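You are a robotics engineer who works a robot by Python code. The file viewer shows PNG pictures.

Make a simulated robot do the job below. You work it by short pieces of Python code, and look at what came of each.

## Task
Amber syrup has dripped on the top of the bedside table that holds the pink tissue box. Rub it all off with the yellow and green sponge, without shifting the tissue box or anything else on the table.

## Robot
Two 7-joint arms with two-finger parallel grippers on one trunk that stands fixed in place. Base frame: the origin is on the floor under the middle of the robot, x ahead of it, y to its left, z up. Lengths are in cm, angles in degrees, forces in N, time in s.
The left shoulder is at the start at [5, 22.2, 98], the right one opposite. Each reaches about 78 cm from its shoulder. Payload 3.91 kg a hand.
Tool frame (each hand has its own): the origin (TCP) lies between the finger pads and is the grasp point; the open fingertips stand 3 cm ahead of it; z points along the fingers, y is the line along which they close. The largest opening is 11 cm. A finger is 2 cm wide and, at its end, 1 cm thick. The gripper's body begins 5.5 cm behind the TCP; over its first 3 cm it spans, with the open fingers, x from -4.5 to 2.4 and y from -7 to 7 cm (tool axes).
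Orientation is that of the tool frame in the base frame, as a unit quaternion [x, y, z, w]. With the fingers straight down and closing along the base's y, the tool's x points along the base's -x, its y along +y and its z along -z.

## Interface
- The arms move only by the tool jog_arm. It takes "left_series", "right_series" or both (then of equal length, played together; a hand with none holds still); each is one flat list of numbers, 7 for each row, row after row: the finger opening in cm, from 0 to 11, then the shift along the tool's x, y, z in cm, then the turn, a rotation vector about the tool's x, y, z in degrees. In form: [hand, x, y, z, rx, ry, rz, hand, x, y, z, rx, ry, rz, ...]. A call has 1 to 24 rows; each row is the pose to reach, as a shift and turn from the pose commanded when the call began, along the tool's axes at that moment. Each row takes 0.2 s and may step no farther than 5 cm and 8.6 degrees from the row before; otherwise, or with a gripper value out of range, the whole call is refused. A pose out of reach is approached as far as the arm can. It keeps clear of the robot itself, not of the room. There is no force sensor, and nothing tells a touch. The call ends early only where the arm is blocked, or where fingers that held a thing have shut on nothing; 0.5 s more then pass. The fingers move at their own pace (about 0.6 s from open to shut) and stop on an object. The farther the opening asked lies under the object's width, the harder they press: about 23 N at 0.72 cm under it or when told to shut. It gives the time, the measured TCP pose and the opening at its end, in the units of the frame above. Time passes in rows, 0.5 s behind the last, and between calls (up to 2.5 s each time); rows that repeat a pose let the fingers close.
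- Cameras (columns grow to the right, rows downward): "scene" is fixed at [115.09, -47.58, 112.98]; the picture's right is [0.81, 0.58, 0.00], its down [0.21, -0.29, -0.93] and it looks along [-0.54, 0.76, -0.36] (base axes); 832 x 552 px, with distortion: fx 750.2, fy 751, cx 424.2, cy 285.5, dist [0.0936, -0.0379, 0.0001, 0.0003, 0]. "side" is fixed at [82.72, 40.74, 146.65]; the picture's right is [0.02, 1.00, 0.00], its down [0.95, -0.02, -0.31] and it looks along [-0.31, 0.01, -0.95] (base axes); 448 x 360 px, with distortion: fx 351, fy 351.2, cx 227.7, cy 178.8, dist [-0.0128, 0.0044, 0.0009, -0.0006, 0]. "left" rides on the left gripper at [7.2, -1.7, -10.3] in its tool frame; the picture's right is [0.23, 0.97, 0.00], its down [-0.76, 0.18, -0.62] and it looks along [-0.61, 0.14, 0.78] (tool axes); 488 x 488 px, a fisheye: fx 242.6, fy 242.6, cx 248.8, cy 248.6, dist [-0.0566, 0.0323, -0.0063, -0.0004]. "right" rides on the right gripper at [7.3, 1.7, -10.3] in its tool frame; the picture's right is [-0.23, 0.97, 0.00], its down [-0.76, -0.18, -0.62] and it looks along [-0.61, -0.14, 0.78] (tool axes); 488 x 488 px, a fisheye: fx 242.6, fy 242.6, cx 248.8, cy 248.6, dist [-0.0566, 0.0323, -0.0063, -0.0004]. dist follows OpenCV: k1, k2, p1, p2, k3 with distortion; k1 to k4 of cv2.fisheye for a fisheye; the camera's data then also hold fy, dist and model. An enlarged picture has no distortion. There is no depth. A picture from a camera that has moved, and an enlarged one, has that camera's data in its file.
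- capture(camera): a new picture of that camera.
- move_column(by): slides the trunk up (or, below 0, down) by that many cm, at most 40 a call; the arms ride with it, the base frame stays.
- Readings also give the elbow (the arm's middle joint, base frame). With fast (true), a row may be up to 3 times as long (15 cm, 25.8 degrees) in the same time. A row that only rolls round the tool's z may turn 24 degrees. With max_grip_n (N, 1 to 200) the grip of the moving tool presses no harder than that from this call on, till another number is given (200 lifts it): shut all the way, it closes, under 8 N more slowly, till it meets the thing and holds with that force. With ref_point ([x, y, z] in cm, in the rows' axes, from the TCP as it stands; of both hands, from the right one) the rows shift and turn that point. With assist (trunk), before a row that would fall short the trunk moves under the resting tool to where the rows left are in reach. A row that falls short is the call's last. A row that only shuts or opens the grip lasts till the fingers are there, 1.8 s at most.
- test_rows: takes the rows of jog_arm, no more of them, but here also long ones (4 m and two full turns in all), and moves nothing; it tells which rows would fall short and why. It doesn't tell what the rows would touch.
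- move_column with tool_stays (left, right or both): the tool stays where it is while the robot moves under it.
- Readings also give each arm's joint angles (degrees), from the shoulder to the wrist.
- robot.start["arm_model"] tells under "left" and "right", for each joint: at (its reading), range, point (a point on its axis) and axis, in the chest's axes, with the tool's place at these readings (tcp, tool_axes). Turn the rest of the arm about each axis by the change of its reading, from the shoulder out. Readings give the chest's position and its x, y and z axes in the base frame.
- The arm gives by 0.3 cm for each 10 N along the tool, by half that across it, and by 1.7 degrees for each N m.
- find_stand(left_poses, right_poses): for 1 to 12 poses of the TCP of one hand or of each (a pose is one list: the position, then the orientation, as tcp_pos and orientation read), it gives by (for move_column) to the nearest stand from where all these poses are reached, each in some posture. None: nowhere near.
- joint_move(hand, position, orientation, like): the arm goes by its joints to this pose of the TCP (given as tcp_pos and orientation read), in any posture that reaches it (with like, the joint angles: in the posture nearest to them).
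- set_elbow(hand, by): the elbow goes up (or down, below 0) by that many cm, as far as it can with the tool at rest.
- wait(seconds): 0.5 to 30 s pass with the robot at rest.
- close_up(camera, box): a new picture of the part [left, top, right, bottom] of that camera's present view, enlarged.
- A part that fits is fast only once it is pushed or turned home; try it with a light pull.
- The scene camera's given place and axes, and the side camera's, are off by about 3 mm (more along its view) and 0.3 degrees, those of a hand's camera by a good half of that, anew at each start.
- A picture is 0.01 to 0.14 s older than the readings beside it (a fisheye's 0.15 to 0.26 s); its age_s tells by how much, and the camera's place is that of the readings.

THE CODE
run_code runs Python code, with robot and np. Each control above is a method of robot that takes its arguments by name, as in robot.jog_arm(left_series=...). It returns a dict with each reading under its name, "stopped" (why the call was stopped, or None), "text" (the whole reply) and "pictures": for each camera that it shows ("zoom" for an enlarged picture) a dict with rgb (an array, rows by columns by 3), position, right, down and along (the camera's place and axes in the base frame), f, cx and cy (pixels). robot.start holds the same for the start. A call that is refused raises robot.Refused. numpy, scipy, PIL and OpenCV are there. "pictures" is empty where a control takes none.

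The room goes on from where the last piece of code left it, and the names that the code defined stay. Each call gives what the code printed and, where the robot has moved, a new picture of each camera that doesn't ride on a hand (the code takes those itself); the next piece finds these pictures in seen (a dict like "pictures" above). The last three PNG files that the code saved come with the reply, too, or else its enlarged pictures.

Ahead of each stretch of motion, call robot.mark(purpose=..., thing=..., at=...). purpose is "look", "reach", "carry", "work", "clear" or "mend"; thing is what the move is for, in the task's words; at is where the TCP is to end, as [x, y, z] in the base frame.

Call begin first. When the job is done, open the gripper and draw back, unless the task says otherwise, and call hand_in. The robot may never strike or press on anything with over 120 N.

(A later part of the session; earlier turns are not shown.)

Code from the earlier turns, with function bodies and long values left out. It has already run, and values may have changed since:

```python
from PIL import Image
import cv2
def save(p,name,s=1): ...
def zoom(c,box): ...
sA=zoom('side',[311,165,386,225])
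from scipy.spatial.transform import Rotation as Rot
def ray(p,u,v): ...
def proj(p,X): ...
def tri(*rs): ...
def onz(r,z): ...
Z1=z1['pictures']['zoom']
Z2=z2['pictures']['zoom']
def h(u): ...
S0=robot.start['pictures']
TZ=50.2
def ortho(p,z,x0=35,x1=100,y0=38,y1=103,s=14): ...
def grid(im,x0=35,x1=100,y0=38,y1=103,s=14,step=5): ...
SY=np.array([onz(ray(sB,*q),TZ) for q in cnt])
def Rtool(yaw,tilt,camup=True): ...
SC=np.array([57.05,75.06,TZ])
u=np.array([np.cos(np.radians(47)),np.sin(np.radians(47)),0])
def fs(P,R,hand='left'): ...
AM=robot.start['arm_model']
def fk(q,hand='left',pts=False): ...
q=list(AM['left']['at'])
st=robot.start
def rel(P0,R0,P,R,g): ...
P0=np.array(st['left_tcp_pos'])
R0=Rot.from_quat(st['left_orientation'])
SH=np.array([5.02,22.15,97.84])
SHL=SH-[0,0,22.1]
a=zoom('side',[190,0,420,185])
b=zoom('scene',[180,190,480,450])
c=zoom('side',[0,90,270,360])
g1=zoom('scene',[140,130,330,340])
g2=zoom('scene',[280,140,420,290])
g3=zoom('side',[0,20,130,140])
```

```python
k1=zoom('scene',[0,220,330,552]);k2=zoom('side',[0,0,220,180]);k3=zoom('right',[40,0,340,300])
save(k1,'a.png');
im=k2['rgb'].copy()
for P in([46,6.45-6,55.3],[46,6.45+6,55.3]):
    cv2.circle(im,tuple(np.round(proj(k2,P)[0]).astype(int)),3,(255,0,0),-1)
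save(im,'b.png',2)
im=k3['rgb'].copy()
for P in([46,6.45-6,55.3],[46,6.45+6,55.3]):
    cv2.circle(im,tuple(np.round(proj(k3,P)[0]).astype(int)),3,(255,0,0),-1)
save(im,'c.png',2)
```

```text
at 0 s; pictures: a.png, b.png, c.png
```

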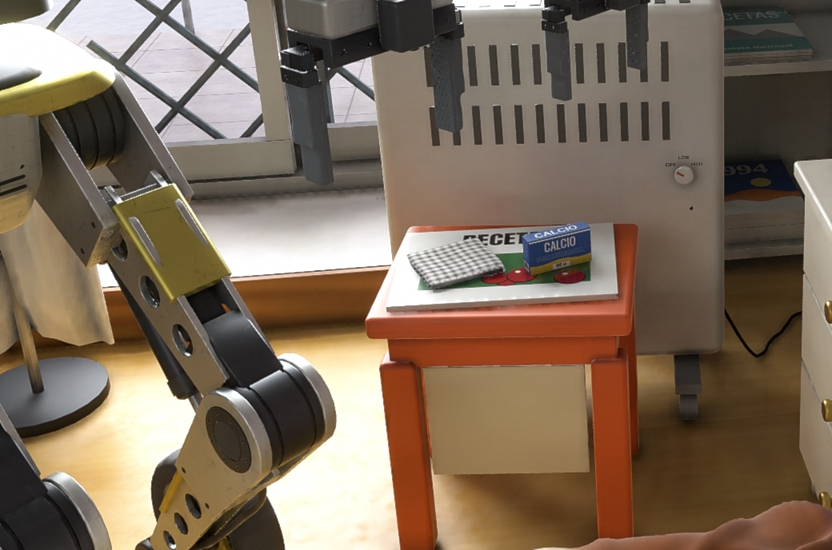

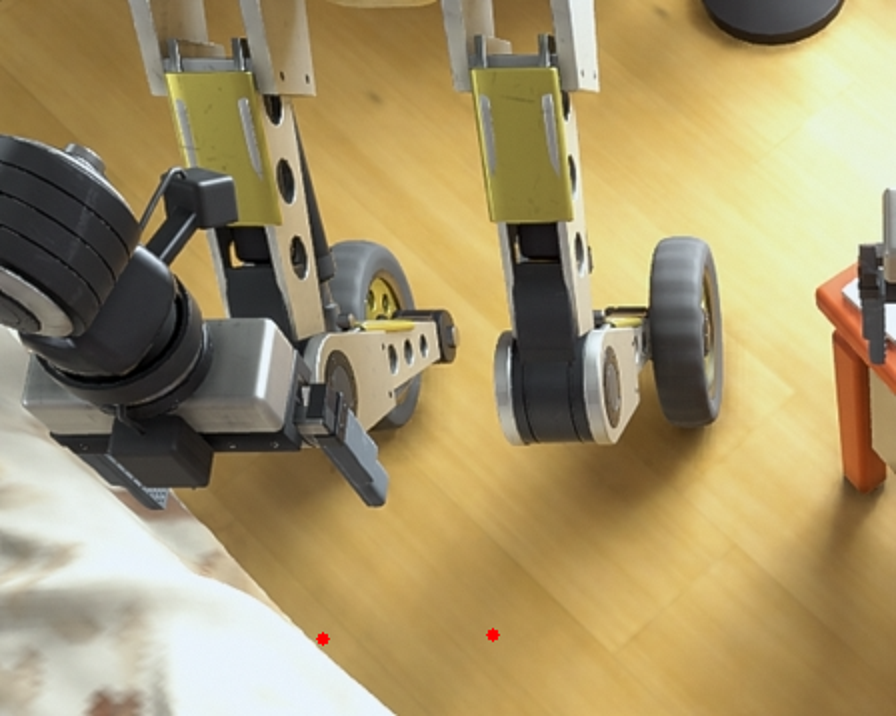

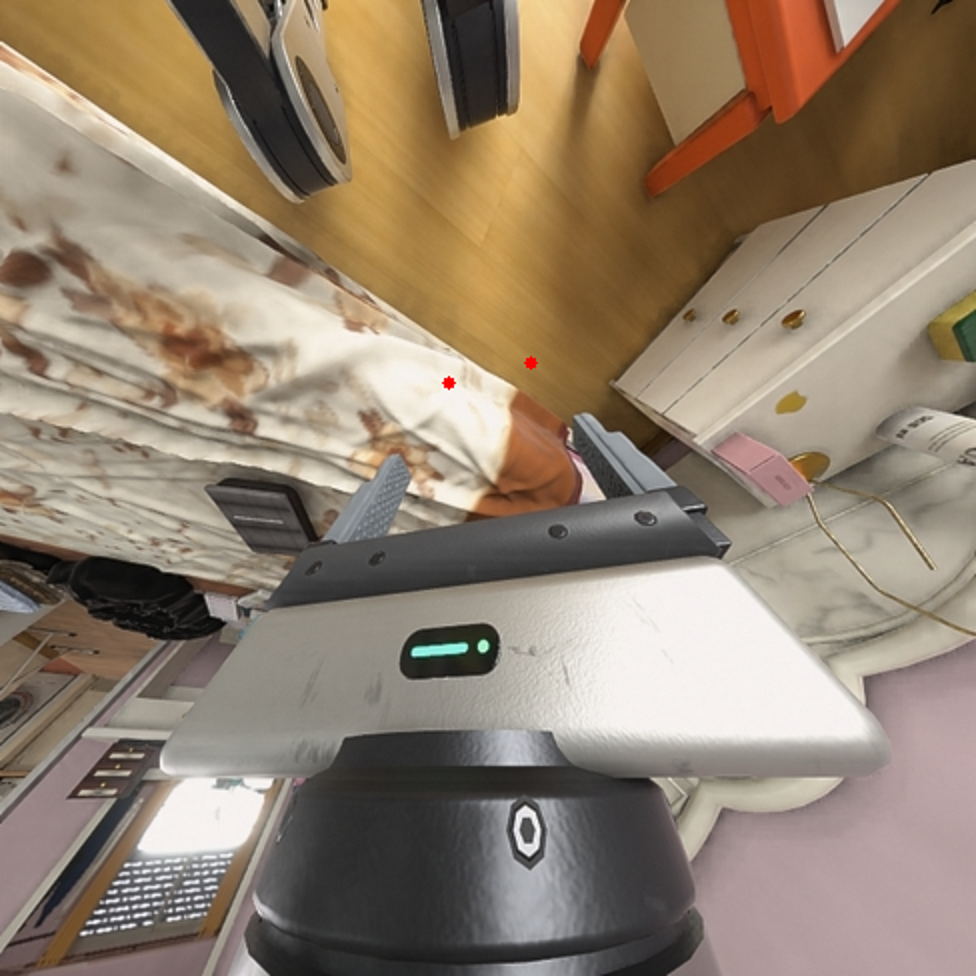

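```python
kn=tri(ray(k1,229,437),ray(k2,h(503),h(388)));print('left knee inner',kn)
def ony(r,y):
    o,d=r;return o+d*(y-o[1])/d[1]
print('hip',ony(ray(k1,75,125),8),'wheel',onz(ray(k2,h(682),h(332)),10),onz(ray(k2,h(450),h(335)),10))
print('right knee inner',tri(ray(k2,h(338),h(388)),ray(k3,h(320),h(110))))
for z in(0,10,20,30,40):
    print(z,[onz(ray(k2,h(uu),h(vv)),z)[:2] for uu,vv in[(10,335),(180,495),(280,610),(395,712)]],[onz(ray(k3,h(uu),h(vv)),z)[:2] for uu,vv in[(5,45),(150,150),(295,243),(400,315)]])
```

```text
left knee inner (array([17.3 ,  7.36, 40.4 ]), [0.44, 0.44])
hip [-1.33  8.   67.91] wheel [-8.86 17.38 10.  ] [-9.06 -9.07 10.  ]
right knee inner (array([14.61, -8.64, 37.43]), [0.07, 0.07])
0 [array([-17.  , -66.57]), array([  5.32, -42.67]), array([ 20.22, -29.19]), array([ 32.81, -14.93])] [array([-23.22, -76.77]), array([ -7.19, -62.41]), array([ 13.34, -40.53]), array([ 34.39, -19.76])]
10 [array([-10.2 , -59.25]), array([ 10.59, -36.99]), array([ 24.48, -24.42]), array([ 36.22, -11.13])] [array([-16.37, -67.43]), array([ -2.11, -54.65]), array([ 16.15, -35.18]), array([ 34.89, -16.7 ])]
20 [array([ -3.4 , -51.93]), array([ 15.87, -31.3 ]), array([ 28.74, -19.66]), array([39.62, -7.33])] [array([ -9.53, -58.08]), array([  2.97, -46.89]), array([ 18.97, -29.83]), array([ 35.39, -13.64])]
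30 [array([  3.4 , -44.61]), array([ 21.15, -25.61]), array([ 33.  , -14.89]), array([43.02, -3.54])] [array([ -2.68, -48.74]), array([  8.05, -39.12]), array([ 21.79, -24.48]), array([ 35.88, -10.58])]
40 [array([ 10.2, -37.3]), array([ 26.43, -19.92]), array([ 37.26, -10.12]), array([46.42,  0.26])] [array([  4.17, -39.39]), array([ 13.13, -31.36]), array([ 24.61, -19.13]), array([36.38, -7.51])]
at 0 s; pictures: none, as the robot has not moved
```

```python
m1=zoom('left',[20,20,170,170]);m2=zoom('right',[50,0,200,130]);m3=zoom('scene',[0,400,220,552])
save(m1,'a.png',2);save(m2,'b.png',2);save(m3,'c.png')
```

```text
at 0 s; pictures: a.png, b.png, c.png
```

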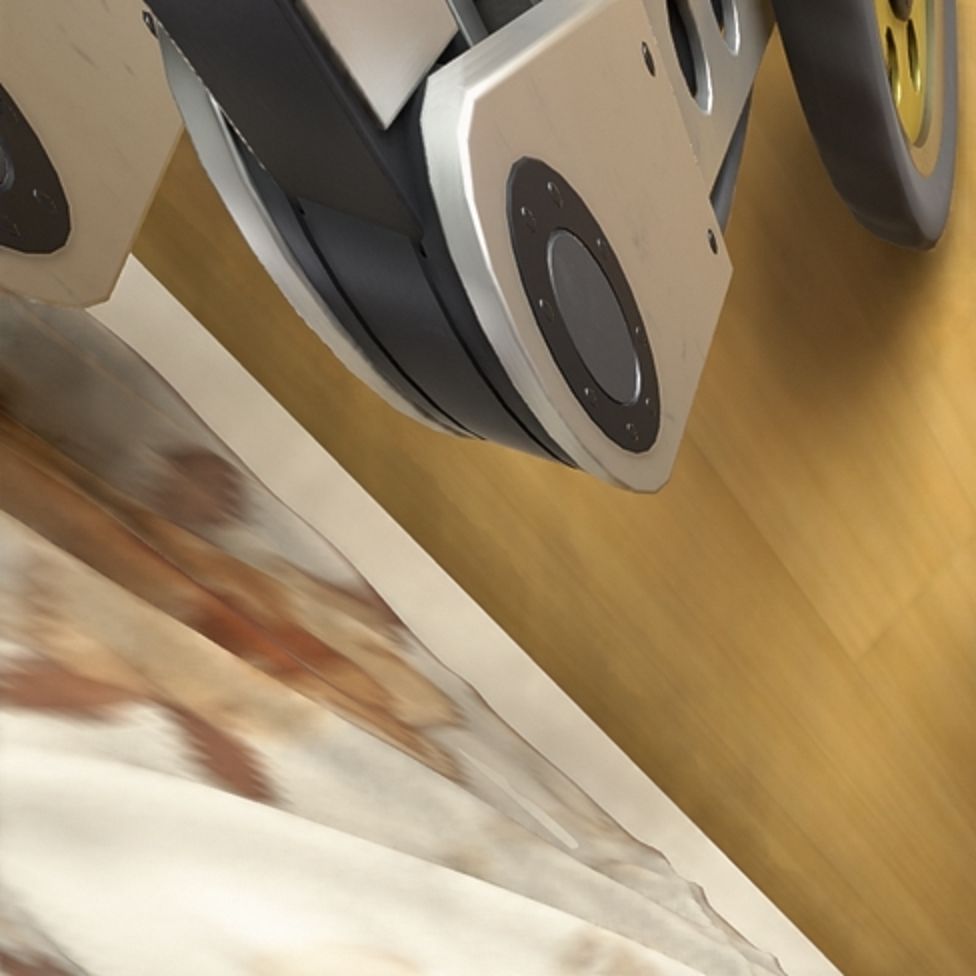

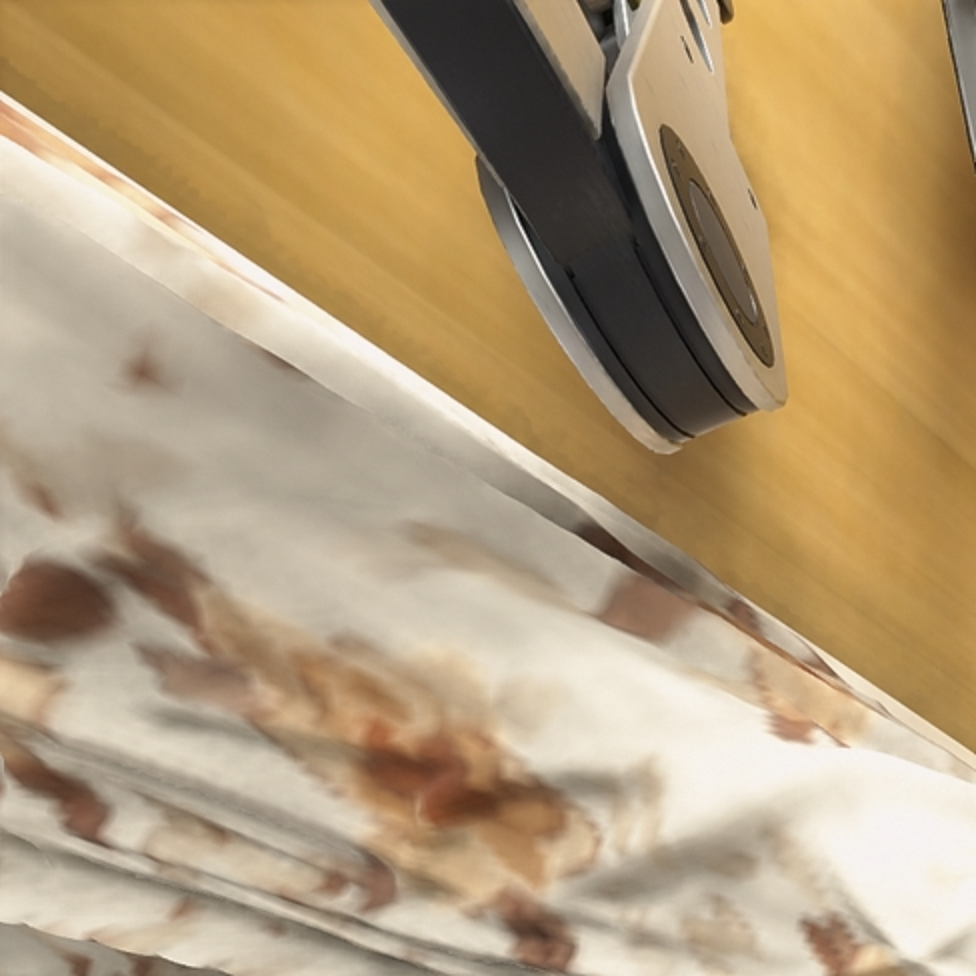

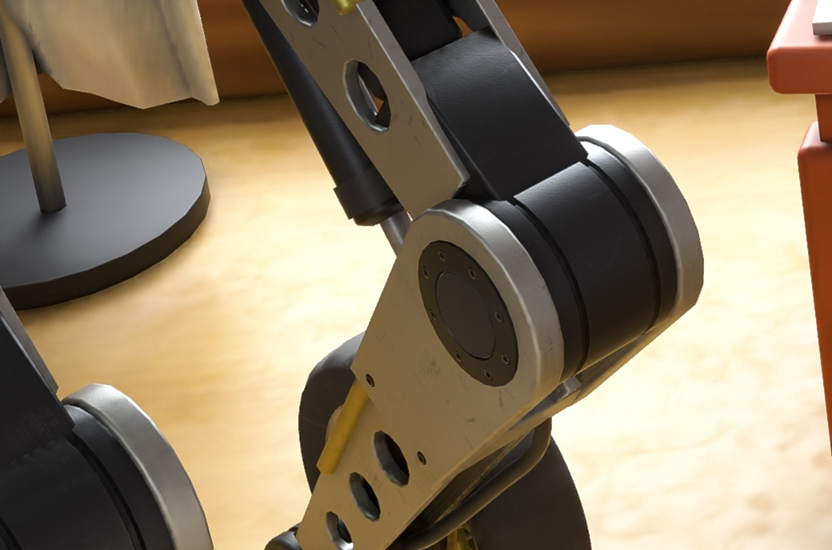

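```python
print('L outer hub',tri(ray(m1,h(594),h(317)),ray(k2,h(611),h(388))))
print('R inner hub',tri(ray(m2,h(724),h(252)),ray(g3,h(511),h(465))))
for y in(5,6,7,8,9):print('L inner',ony(ray(m3,466,314),y),ony(ray(m3,545,372),y),'ankle',ony(ray(g3,h(676),h(385)),-y),'hip',ony(ray(k1,75,125),y))
def plane(p,a,b):
    o,d1=ray(p,*a);_,d2=ray(p,*b);n=np.cross(d1,d2);return n/np.linalg.norm(n),o
n1,o1=plane(m1,(h(135),h(256)),(h(840),h(974)))
for uv in[(5,93),(400,365),(700,565),(970,753)]:
    o,d=ray(m2,h(uv[0]),h(uv[1]));X=o+d*(n1@(o1-o))/(n1@d);print('board bottom',X,X[0]-X[1])
print('blot',tri(ray(m1,h(265),h(797)),ray(m2,h(806),h(738))),tri(ray(m1,h(170),h(705)),ray(m2,h(745),h(660))))
print('quilt edge',tri(ray(m1,h(395),h(610)),ray(m2,h(835),h(675))))
```

```text
L outer hub (array([15.97, 16.12, 38.67]), [0.02, 0.02])
R inner hub (array([14.98, -8.23, 37.6 ]), [0.08, 0.08])
L inner [21.8   5.   43.06] [27.07  5.   42.42] ankle [-1.65 -5.   20.66] hip [ 4.96  5.   70.34]
L inner [20.03  6.   41.73] [25.4   6.   41.08] ankle [-3.5 -6.  17.9] hip [ 2.86  6.   69.53]
L inner [18.25  7.   40.4 ] [23.72  7.   39.74] ankle [-5.34 -7.   15.15] hip [ 0.77  7.   68.72]
L inner [16.48  8.   39.07] [22.05  8.   38.4 ] ankle [-7.19 -8.   12.39] hip [-1.33  8.   67.91]
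L inner [14.71  9.   37.74] [20.37  9.   37.06] ankle [-9.03 -9.    9.64] hip [-3.42  9.   67.1 ]
board bottom [-19.08 -70.7    6.52] 51.614967796149536
board bottom [ -1.08 -53.03   6.55] 51.95453799342138
board bottom [ 18.04 -33.15   7.73] 51.19561708987939
board bottom [42.03 -9.82  7.55] 51.85210256147123
blot (array([ 39.  , -15.1 ,  37.98]), [2.65, 2.65]) (array([ 34.01, -15.75,  39.51]), [3.1, 3.1])
quilt edge (array([ 31.18, -19.77,  17.31]), [0.19, 0.19])
at 0 s; pictures: none, as the robot has not moved
```

```python
hsv=cv2.cvtColor(sA['rgb'],cv2.COLOR_RGB2HSV)
m=((hsv[...,0]>50)&(hsv[...,0]<90)&(hsv[...,1]>70)).astype(np.uint8)
cnt=max(cv2.findContours(m,cv2.RETR_EXTERNAL,cv2.CHAIN_APPROX_NONE)[0],key=len)[:,0]
pts=np.array([onz(ray(sA,*q),53.0)[:2] for q in cnt],np.float32);print(cv2.minAreaRect(pts))
from scipy.spatial.transform import Slerp
def ease(n): return (1-np.cos(np.pi*np.arange(1,n+1)/n))/2
def seg(Pa,Ra,Pb,Rb,ga,gb,n):
    sl=Slerp([0,1],Rot.concatenate([Ra,Rb]))
    return [(np.array(Pa)*(1-s)+np.array(Pb)*s,sl(min(s,1)),ga*(1-s)+gb*s) for s in ease(n)]
CP,CR=P0.copy(),R0
def rows(path): return sum([rel(CP,CR,P,R,g) for P,R,g in path],[])
def show(r):
    print({k:r[k] for k in('stopped','time_s','left_tcp_pos','left_orientation','left_finger_gap','left_joint angles','left_elbow','chest position','trunk travel left (down, up)') if k in r})
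def go(path,**kw):
    global CP,CR,last
    last=robot.jog_arm(left_series=rows(path),**kw)
    CP,CR=np.array(path[-1][0]),path[-1][1]
    show(last);print('err',np.array(last['left_tcp_pos'])-CP,(Rot.from_quat(last['left_orientation'])*CR.inv()).as_rotvec(degrees=True))
    return last
RG=Rtool(47,55,False);G=SC-2.2*u+[0,0,3.25];PRE=G-9*RG.apply([0,0,1])
d1=P0[2]-PRE[2]
path=seg(CP,CR,PRE+[0,0,d1],RG,11,9.5,15)
t=robot.test_rows(left_series=rows(path))['text'];print(G,PRE,d1,t)
if t.startswith('every'):
    robot.mark(purpose='reach',thing='yellow and green sponge',at=PRE.tolist())
    r=go(path)
    if not r['stopped']:
        r=robot.move_column(by=-float(d1));print(r['text']);CP=CP-[0,0,d1]
```

```text
((57.002376556396484, 75.04953002929688), (9.41718864440918, 6.544401168823242), 47.30644226074219)
[55.55 73.45 53.45] [50.52 68.06 58.61] 12.807812072840584 every row is in reach
{'stopped': None, 'time_s': 3.4, 'left_tcp_pos': [50.57, 68.16, 71.47], 'left_orientation': [-0.356, 0.813, 0.184, 0.422], 'left_finger_gap': 9.58, 'left_joint angles': [22.3, 60.5, -15.1, 65.3, 22.1, -44.3, 50.8], 'left_elbow': [12.12, 47.99, 84.39], 'chest position': [0.02, -0.07, 97.84], 'trunk travel left (down, up)': [-22.2, 26.1]}
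err [0.05 0.1  0.05] [-0.17  0.06  0.26]
time_s: 5.4
left_tcp_pos: [50.36, 68.07, 58.54]
left_orientation: [-0.356, 0.813, 0.184, 0.422]
left_finger_gap: 9.58
left_joint angles: [22.1, 60.5, -14.6, 65.4, 22.1, -44.5, 50.4]
left_elbow: [12.72, 48.1, 71.92]
right_tcp_pos: [46.22, 6.29, 67.7]
right_orientation: [0.001, 1.0, 0.0, 0.0]
right_finger_gap: 10.99
right_joint angles: [90.6, -0.2, -87.8, 70.5, -90.2, 92.3, -109.1]
right_elbow: [34.9, -20.3, 85.59]
trunk travel left (down, up): [-9.4, 38.9]
chest position: [-0.0, -0.09, 85.17]
chest axes: [[1.0, 0.0, 0.0], [0.0, 1.0, 0.0], [0.0, 0.0, 1.0]]
at 5 s; pictures: scene, side
```

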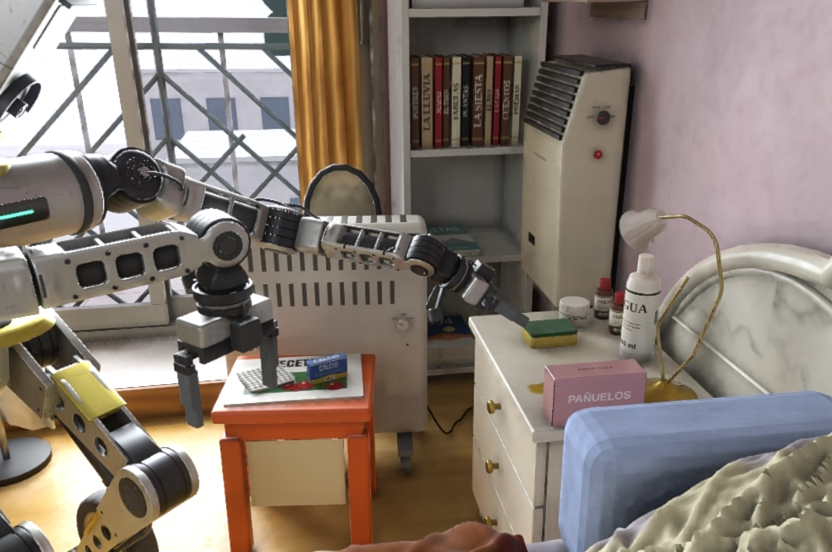

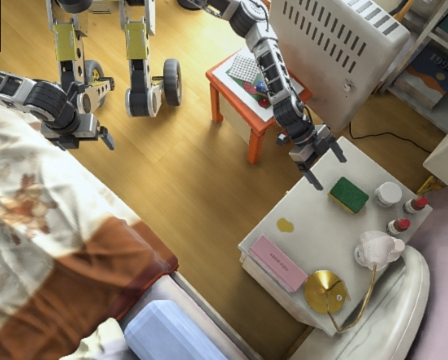

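```python
L1=robot.capture(camera='left')['pictures']['left']
nrm=np.array([-u[1],u[0],0])
SC=np.array([57.0,75.05,TZ])
def boxpts(C,u,l=4.7,w=3.25,z0=TZ,z1=TZ+3.0):
    n=np.array([-u[1],u[0],0]);C=np.array([C[0],C[1],0])
    return np.array([C+a*l*u+b*w*n+[0,0,z] for z in(z0,z1) for a,b in[(-1,-1),(1,-1),(1,1),(-1,1)]])
def over(p,P,name,s=2):
    im=np.array(Image.fromarray(p['rgb']).resize((p['rgb'].shape[1]*s,p['rgb'].shape[0]*s),Image.BICUBIC))
    for q in proj(p,P):cv2.circle(im,tuple(np.round((q+.5)*s-.5).astype(int)),2,(255,0,0),-1)
    save(im,name)
def tips(P,R,g): return np.array([P+R.apply([x,y*g/2,3]) for x in(-1,1) for y in(-1,1)])
q=proj(L1,SC+[0,0,1.5])[0];print(q)
Lz=zoom('left',[int(q[0]-60),int(q[1]-60),int(q[0]+60),int(q[1]+60)])
over(Lz,boxpts(SC,u),'a.png')
c2=zoom('scene',[420,245,600,365]);over(c2,np.r_[boxpts(SC,u),tips(CP,CR,9.58)],'b.png',1)
s2=zoom('side',[280,130,390,220]);over(s2,np.r_[boxpts(SC,u),tips(CP,CR,9.58)],'c.png')
print('knee',ony(ray(seen['scene'],143,486),8.3))
```

```text
[249.41 162.79]
knee [20.99  8.3  40.87]
at 5 s; pictures: a.png, b.png, c.png
```

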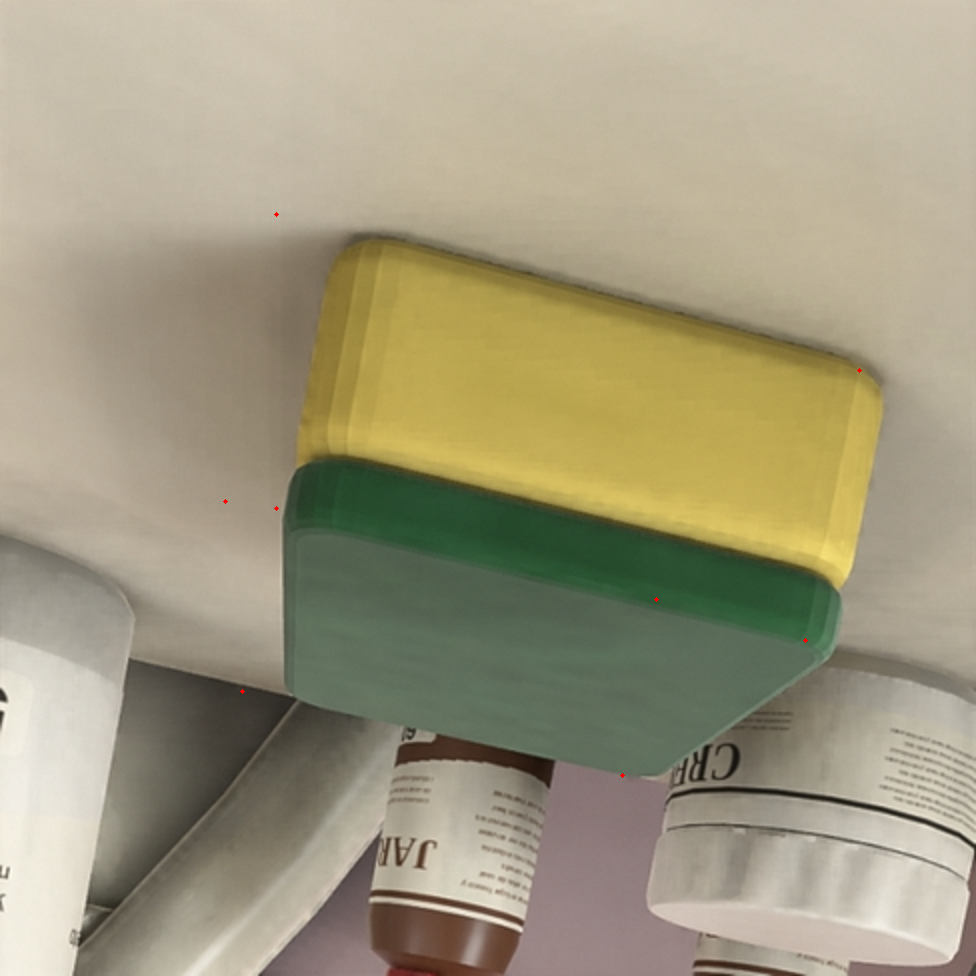

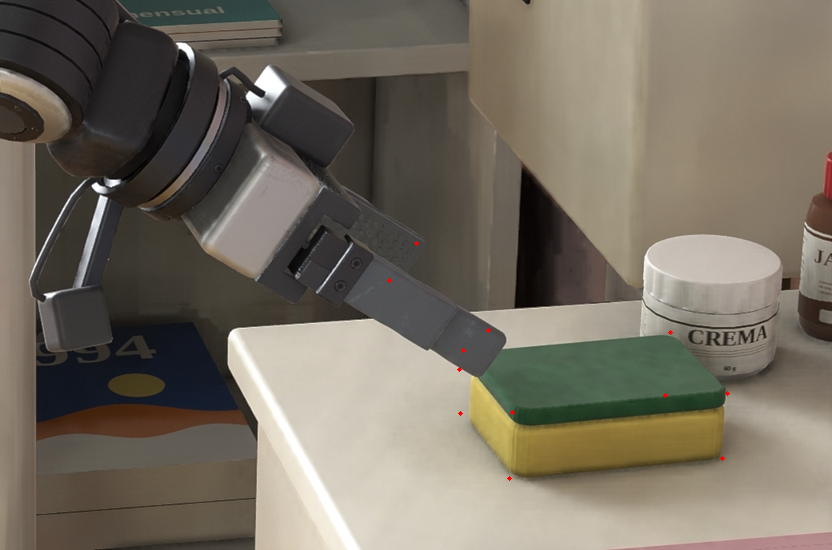

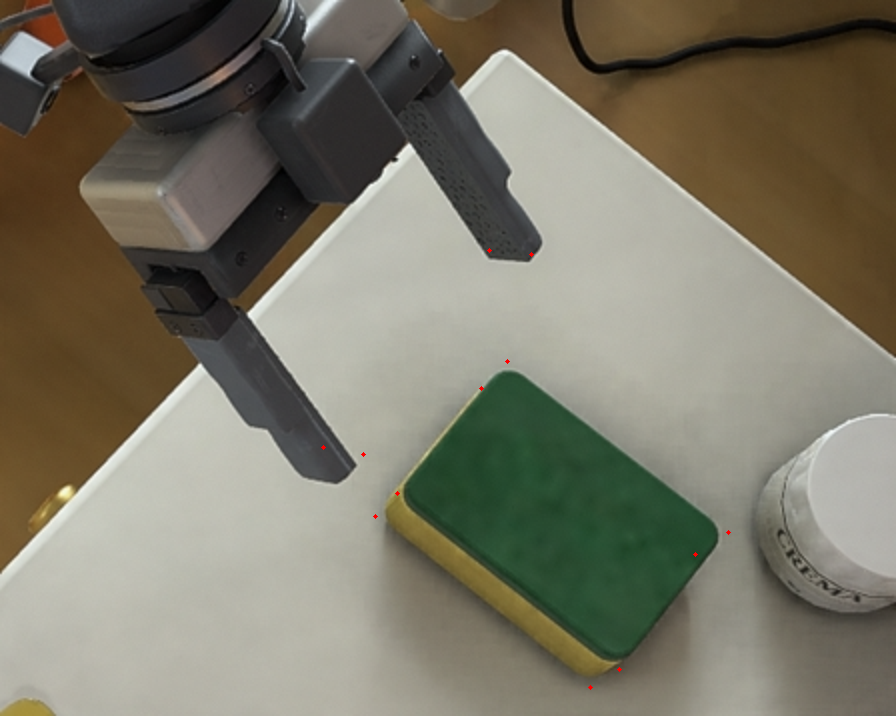

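```python
OFF=0.4*nrm
G=SC+OFF-2.2*u+[0,0,3.35]
robot.mark(purpose='reach',thing='yellow and green sponge',at=G.tolist())
r=robot.move_column(by=-9.35,tool_stays='left');print(r['text']);print('CP',CP)
path=seg(CP,CR,G,RG,9.5,9.5,8)
t=robot.test_rows(left_series=rows(path))['text'];print(G,t)
if t.startswith('every') and not r['stopped'] and np.linalg.norm(np.array(r['left_tcp_pos'])-CP)<0.35:
    go(path)
    c2=zoom('scene',[470,275,610,368]);over(c2,np.r_[boxpts(SC,u),tips(CP-OFF,CR,9.58)],'b.png',1)
    s2=zoom('side',[290,145,400,235]);over(s2,np.r_[boxpts(SC,u),tips(CP-OFF,CR,9.58)],'c.png')
    L1=robot.capture(camera='left')['pictures']['left'];save(L1['rgb'][::-1,::-1],'a.png',2)
```

```text
time_s: 7.5
left_tcp_pos: [50.34, 68.04, 58.59]
left_orientation: [-0.356, 0.813, 0.184, 0.422]
left_finger_gap: 9.58
left_joint angles: [27.3, 67.8, -13.5, 73.2, 30.3, -55.4, 45.7]
left_elbow: [12.08, 49.65, 66.06]
right_tcp_pos: [46.15, 6.41, 58.31]
right_orientation: [0.001, 1.0, 0.0, 0.0]
right_finger_gap: 10.99
right_joint angles: [90.5, -0.3, -87.5, 70.5, -90.4, 92.5, -109.1]
right_elbow: [34.7, -19.96, 76.19]
trunk travel left (down, up): [0.0, 48.2]
chest position: [0.06, 0.03, 75.73]
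chest axes: [[1.0, 0.0, 0.0], [0.0, 1.0, 0.0], [0.0, 0.0, 1.0]]
CP [50.52 68.06 58.61]
[55.21 73.71 53.55] every row is in reach
{'stopped': None, 'time_s': 9.3, 'left_tcp_pos': [55.16, 73.67, 53.47], 'left_orientation': [-0.356, 0.813, 0.184, 0.422], 'left_finger_gap': 9.58, 'left_joint angles': [53.6, 51.8, -21.0, 31.6, 28.0, -37.0, 22.8], 'left_elbow': [21.28, 45.09, 65.91], 'chest position': [0.06, 0.03, 75.73], 'trunk travel left (down, up)': [0.0, 48.2]}
err [-0.05 -0.04 -0.08] [-0.17  0.06  0.26]
at 9 s; pictures: scene, side, b.png, c.png, a.png
```

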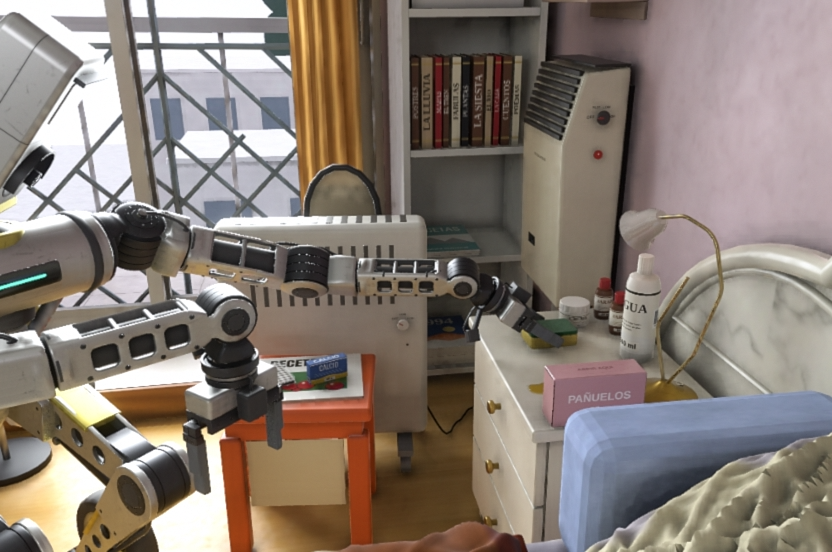

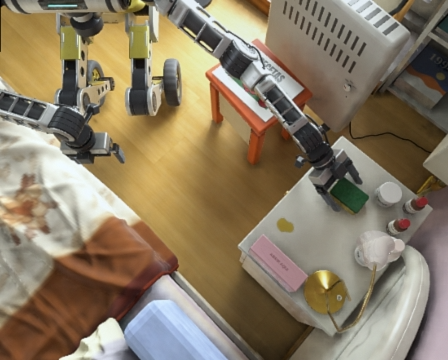

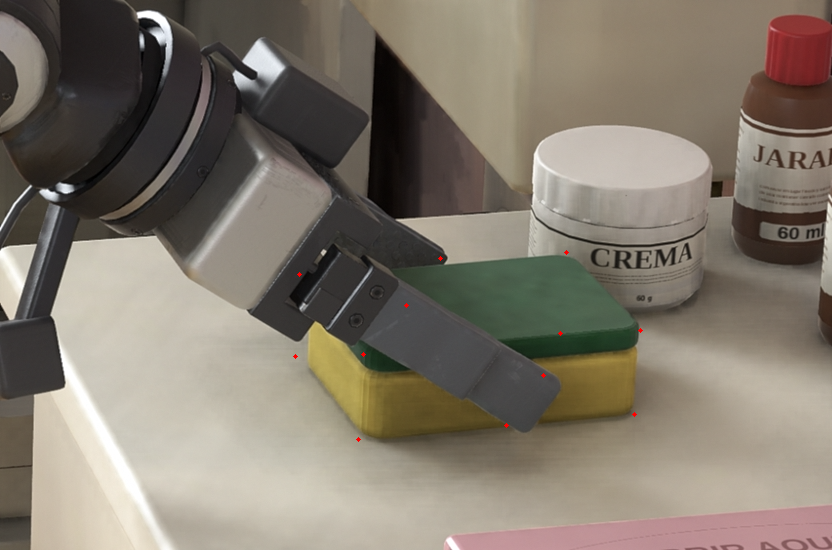

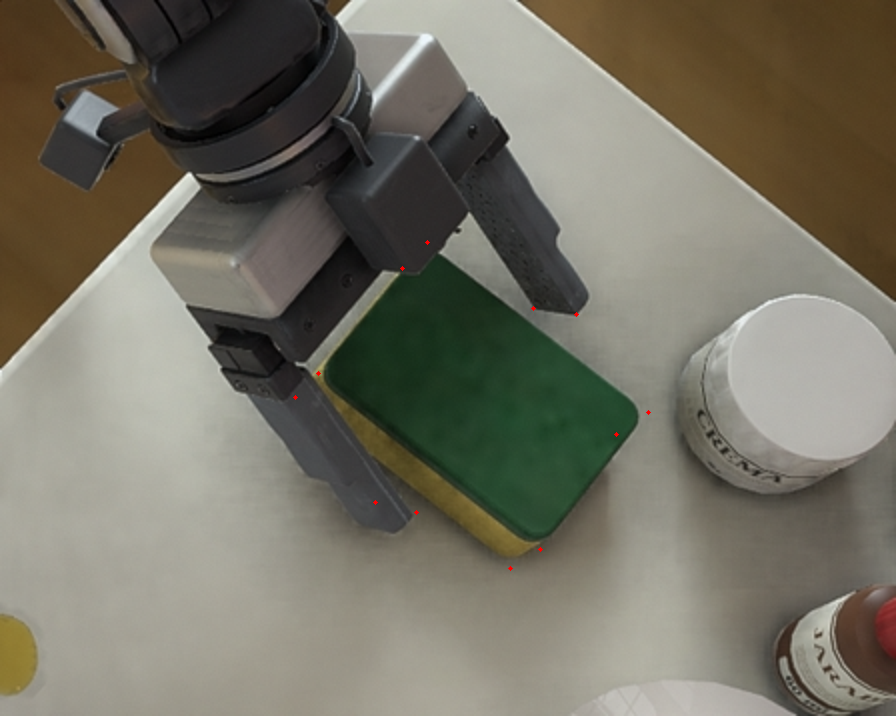

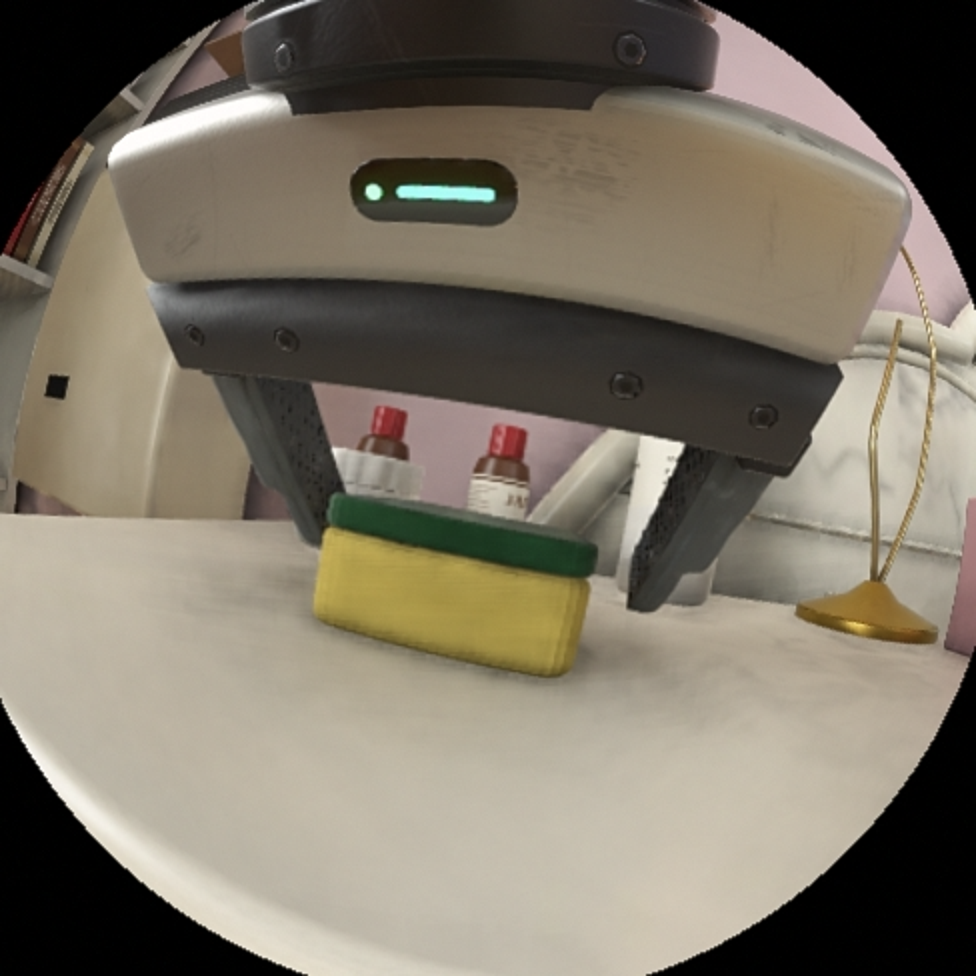

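```python
go([(CP,CR,5.2)])
c2=zoom('scene',[470,275,610,368]);over(c2,np.r_[boxpts(SC,u),tips(CP-OFF,CR,last['left_finger_gap'])],'b.png',1)
s2=zoom('side',[290,145,400,235]);over(s2,np.r_[boxpts(SC,u)],'c.png')
LG=robot.capture(camera='left')['pictures']['left'];save(LG['rgb'][::-1,::-1],'a.png',2)
gl=last
print('fk',fk(last['left_joint angles'])[0]+last['chest position'])
```

```text
{'stopped': None, 'time_s': 10.5, 'left_tcp_pos': [55.17, 73.74, 53.59], 'left_orientation': [-0.354, 0.813, 0.183, 0.424], 'left_finger_gap': 5.37, 'left_joint angles': [53.6, 51.9, -21.0, 31.6, 28.1, -36.9, 22.7], 'left_elbow': [21.51, 45.36, 66.01], 'chest position': [0.05, 0.02, 75.73], 'trunk travel left (down, up)': [0.0, 48.2]}
err [-0.04  0.03  0.04] [-0.09 -0.12 -0.02]
fk [55.16 73.76 53.53]
at 11 s; pictures: scene, side, b.png, c.png, a.png
```

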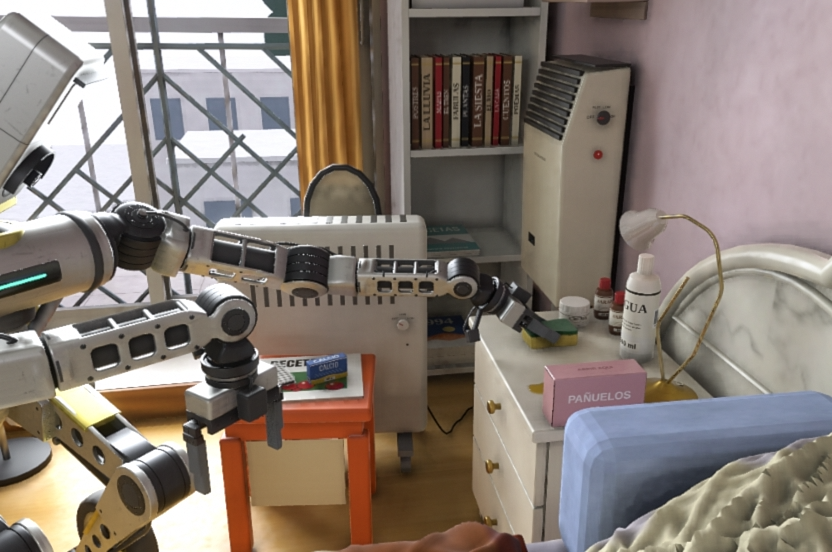

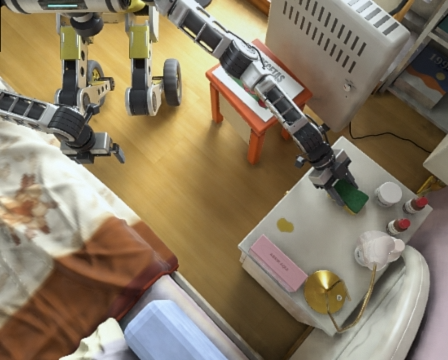

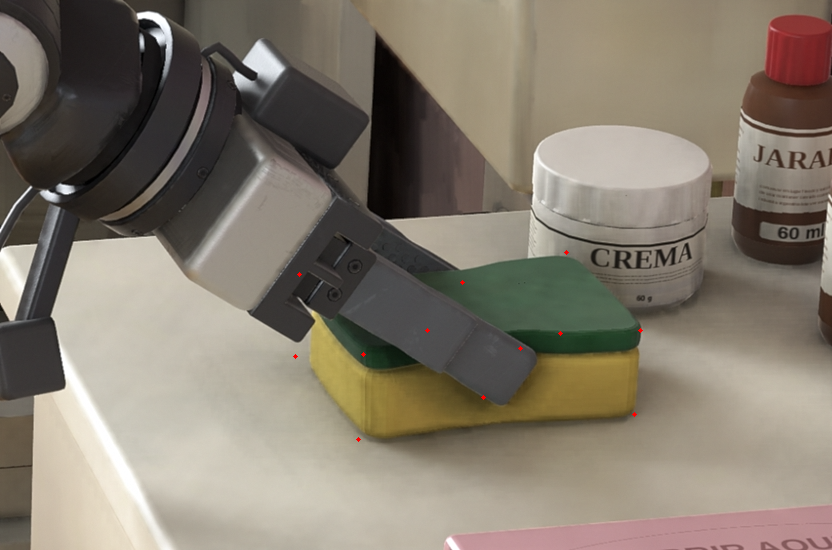

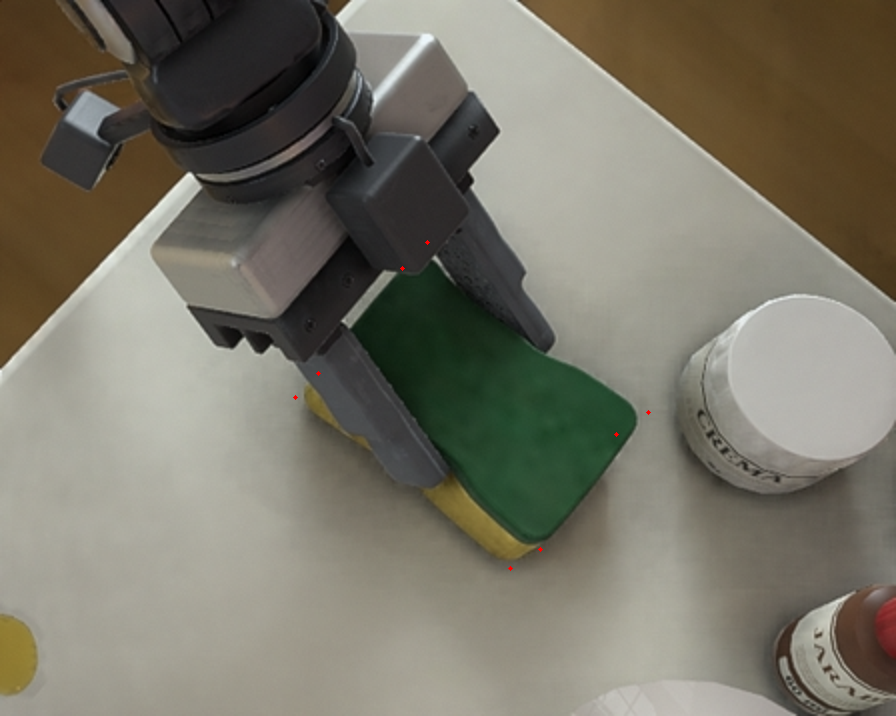

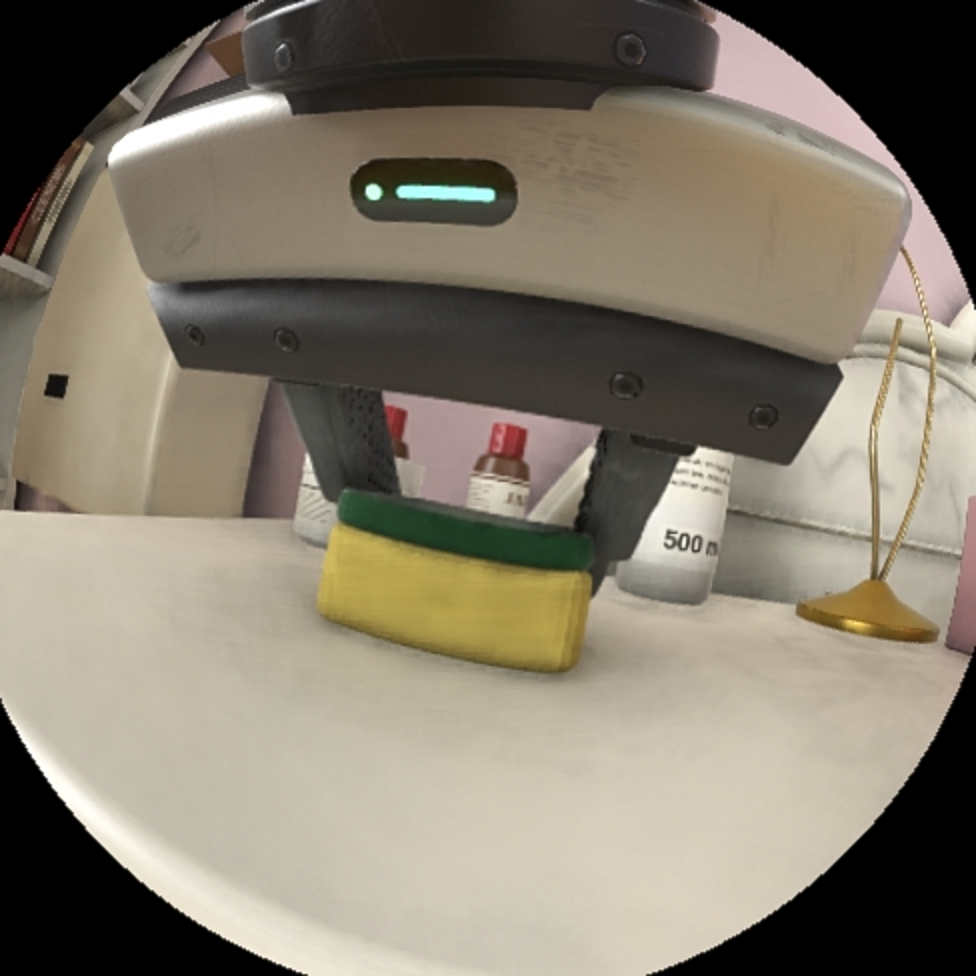

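```python
go([(CP,CR,4.2)])
c2=zoom('scene',[470,275,610,368]);over(c2,np.r_[boxpts(SC,u),tips(CP-OFF,CR,last['left_finger_gap'])],'b.png',1)
s2=zoom('side',[290,145,400,235]);over(s2,np.r_[boxpts(SC,u)],'c.png')
LG=robot.capture(camera='left')['pictures']['left'];save(LG['rgb'][::-1,::-1],'a.png',2)
print('fk',fk(last['left_joint angles'])[0]+last['chest position'])
```

```text
{'stopped': None, 'time_s': 11.1, 'left_tcp_pos': [55.15, 73.83, 53.68], 'left_orientation': [-0.354, 0.812, 0.184, 0.425], 'left_finger_gap': 4.39, 'left_joint angles': [53.4, 52.0, -20.9, 31.9, 28.0, -36.8, 22.9], 'left_elbow': [21.51, 45.36, 66.01], 'chest position': [0.05, 0.02, 75.73], 'trunk travel left (down, up)': [0.0, 48.2]}
err [-0.06  0.12  0.13] [ 0.07 -0.23  0.05]
fk [55.16 73.78 53.63]
at 11 s; pictures: scene, side, b.png, c.png, a.png
```

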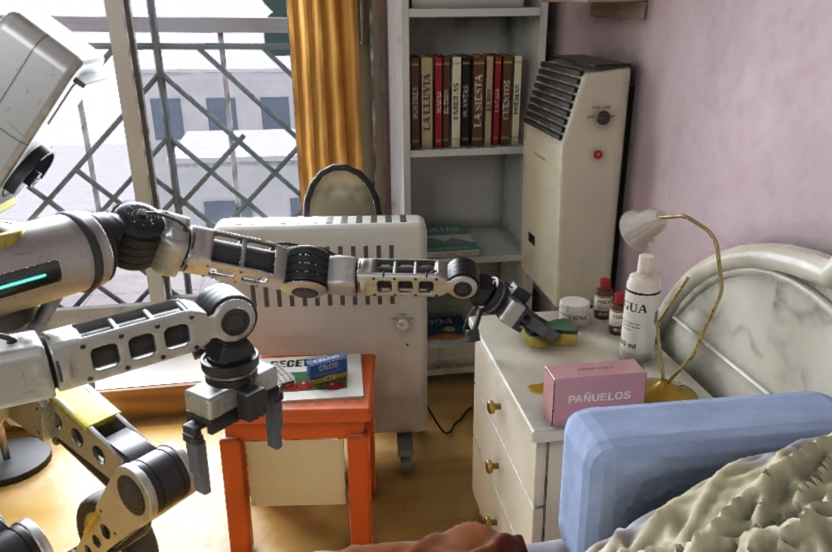

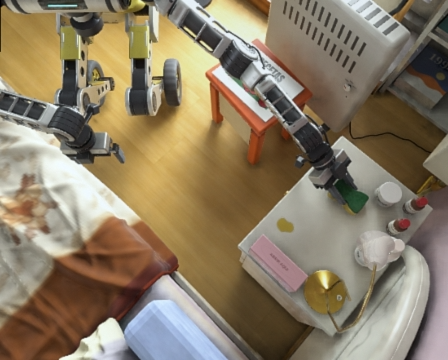

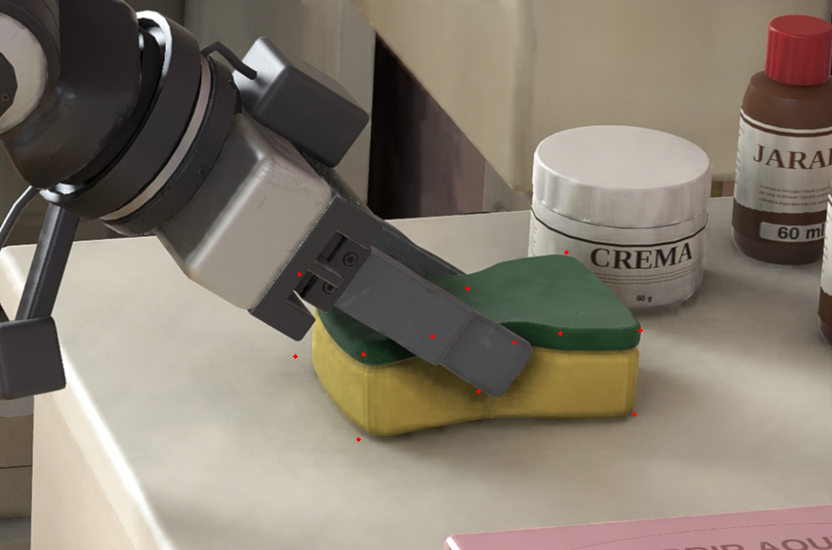

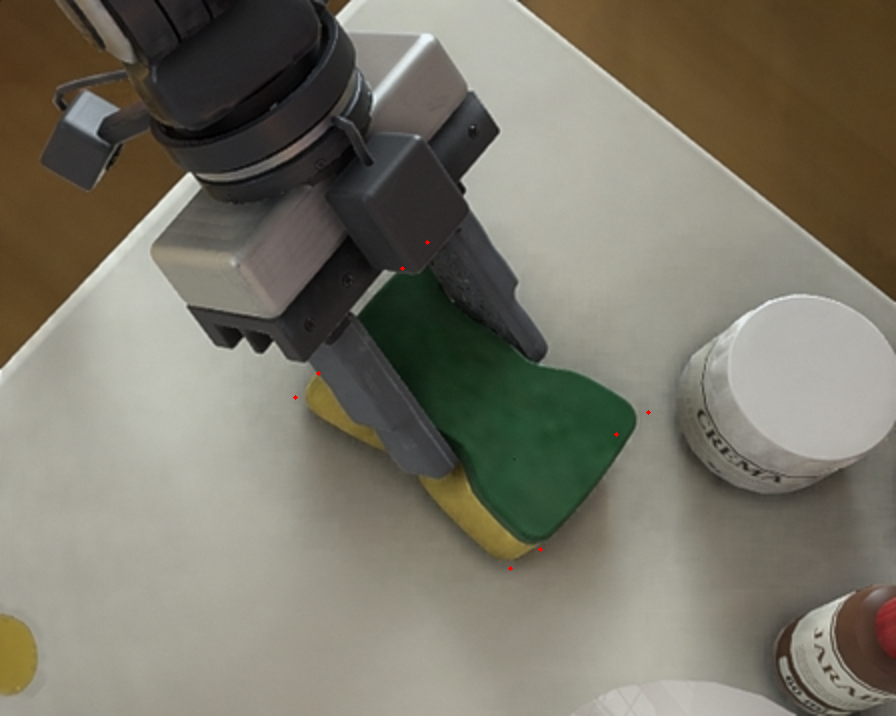

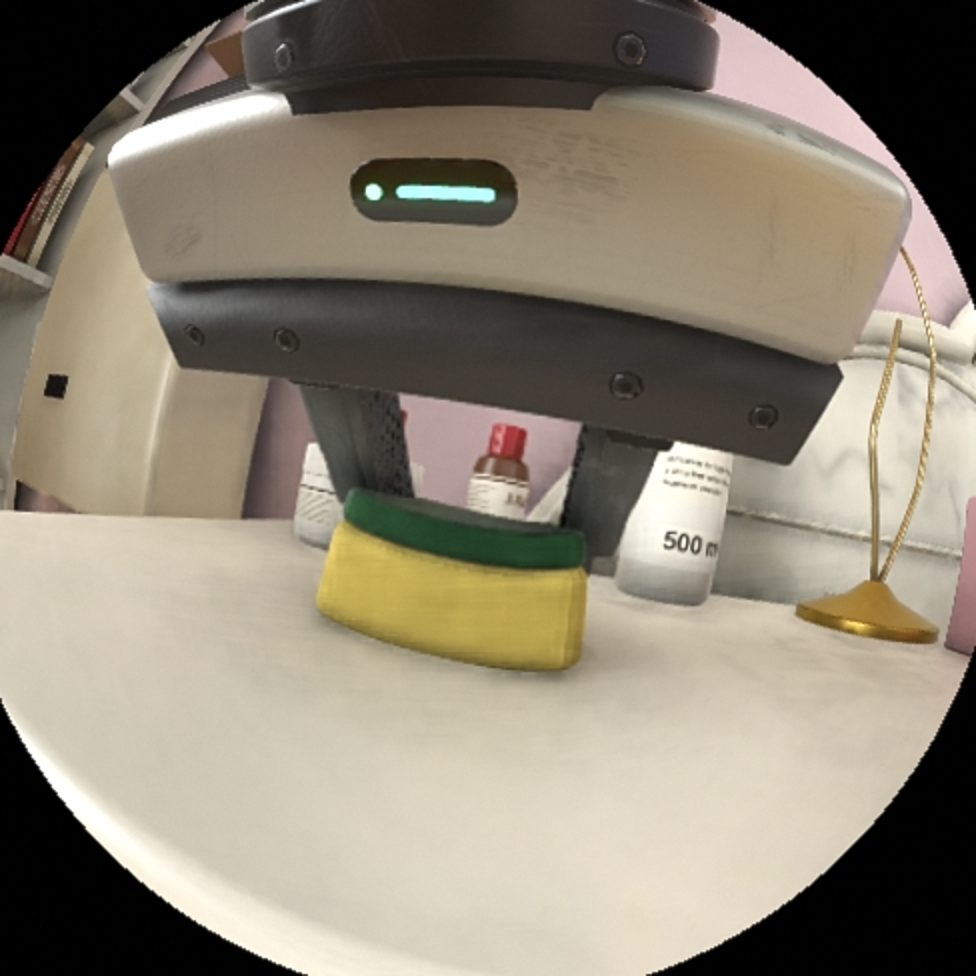

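```python
GR=4.2
YW=42;uw=np.array([np.cos(np.radians(YW)),np.sin(np.radians(YW)),0]);nw=np.array([-uw[1],uw[0],0])
S=SY+OFF;a_=S@uw;b_=S@nw
SYC=uw*(a_.max()+a_.min())/2+nw*(b_.max()+b_.min())/2;print('syrup',SYC,np.ptp(a_),np.ptp(b_))
RW=Rtool(YW,55,False)
def W(a=0,b=0,dz=0): return SYC+uw*(a-2.2)+nw*b+[0,0,G[2]+dz]
n=13;E=W(0,0,-0.35)
path=[]
sl=Slerp([0,1],Rot.concatenate([CR,RW]))
for i in range(1,n+1):
    t_=i/n;s=np.clip((t_-.08)/.76,0,1);s=(1-np.cos(np.pi*s))/2
    P=CP*(1-s)+E*s;P[2]=CP[2]*(1-t_)+E[2]*t_+3.2*np.sin(np.pi*t_)**1.2 if i<n else E[2]
    path.append((P,sl(s),GR))
print(np.array([p[0] for p in path]))
t=robot.test_rows(left_series=rows(path))['text'];print(t)
def look():
    global LG
    c2=zoom('scene',[470,325,610,418]);save(c2,'b.png')
    s2=zoom('side',[230,180,340,270]);save(s2,'c.png',2)
    LG=robot.capture(camera='left')['pictures']['left'];save(LG['rgb'][::-1,::-1],'a.png',2)
if t.startswith('every'):
    robot.mark(purpose='carry',thing='yellow and green sponge',at=E.tolist())
    go(path);look()
```

```text
syrup [64.58 57.27  0.  ] 4.689284464018641 3.7499960016298877
[[55.21 73.71 54.1 ]
 [55.39 73.3  54.77]
 [55.93 72.03 55.42]
 [56.8  70.03 55.98]
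 [57.89 67.5  56.37]
 [59.1  64.7  56.56]
 [60.31 61.9  56.53]
 [61.4  59.39 56.29]
 [62.25 57.41 55.84]
 [62.79 56.18 55.24]
 [62.95 55.8  54.53]
 [62.95 55.8  53.8 ]
 [62.95 55.8  53.2 ]]
every row is in reach
{'stopped': None, 'time_s': 14.1, 'left_tcp_pos': [62.9, 55.93, 53.49], 'left_orientation': [-0.316, 0.827, 0.165, 0.434], 'left_finger_gap': 4.39, 'left_joint angles': [47.6, 42.5, -26.1, 58.1, 10.3, -54.8, 47.2], 'left_elbow': [23.05, 41.77, 61.83], 'chest position': [0.04, 0.01, 75.76], 'trunk travel left (down, up)': [0.0, 48.2]}
err [-0.05  0.13  0.29] [ 0.17 -0.31 -0.22]
at 15 s; pictures: scene, side, b.png, c.png, a.png
```

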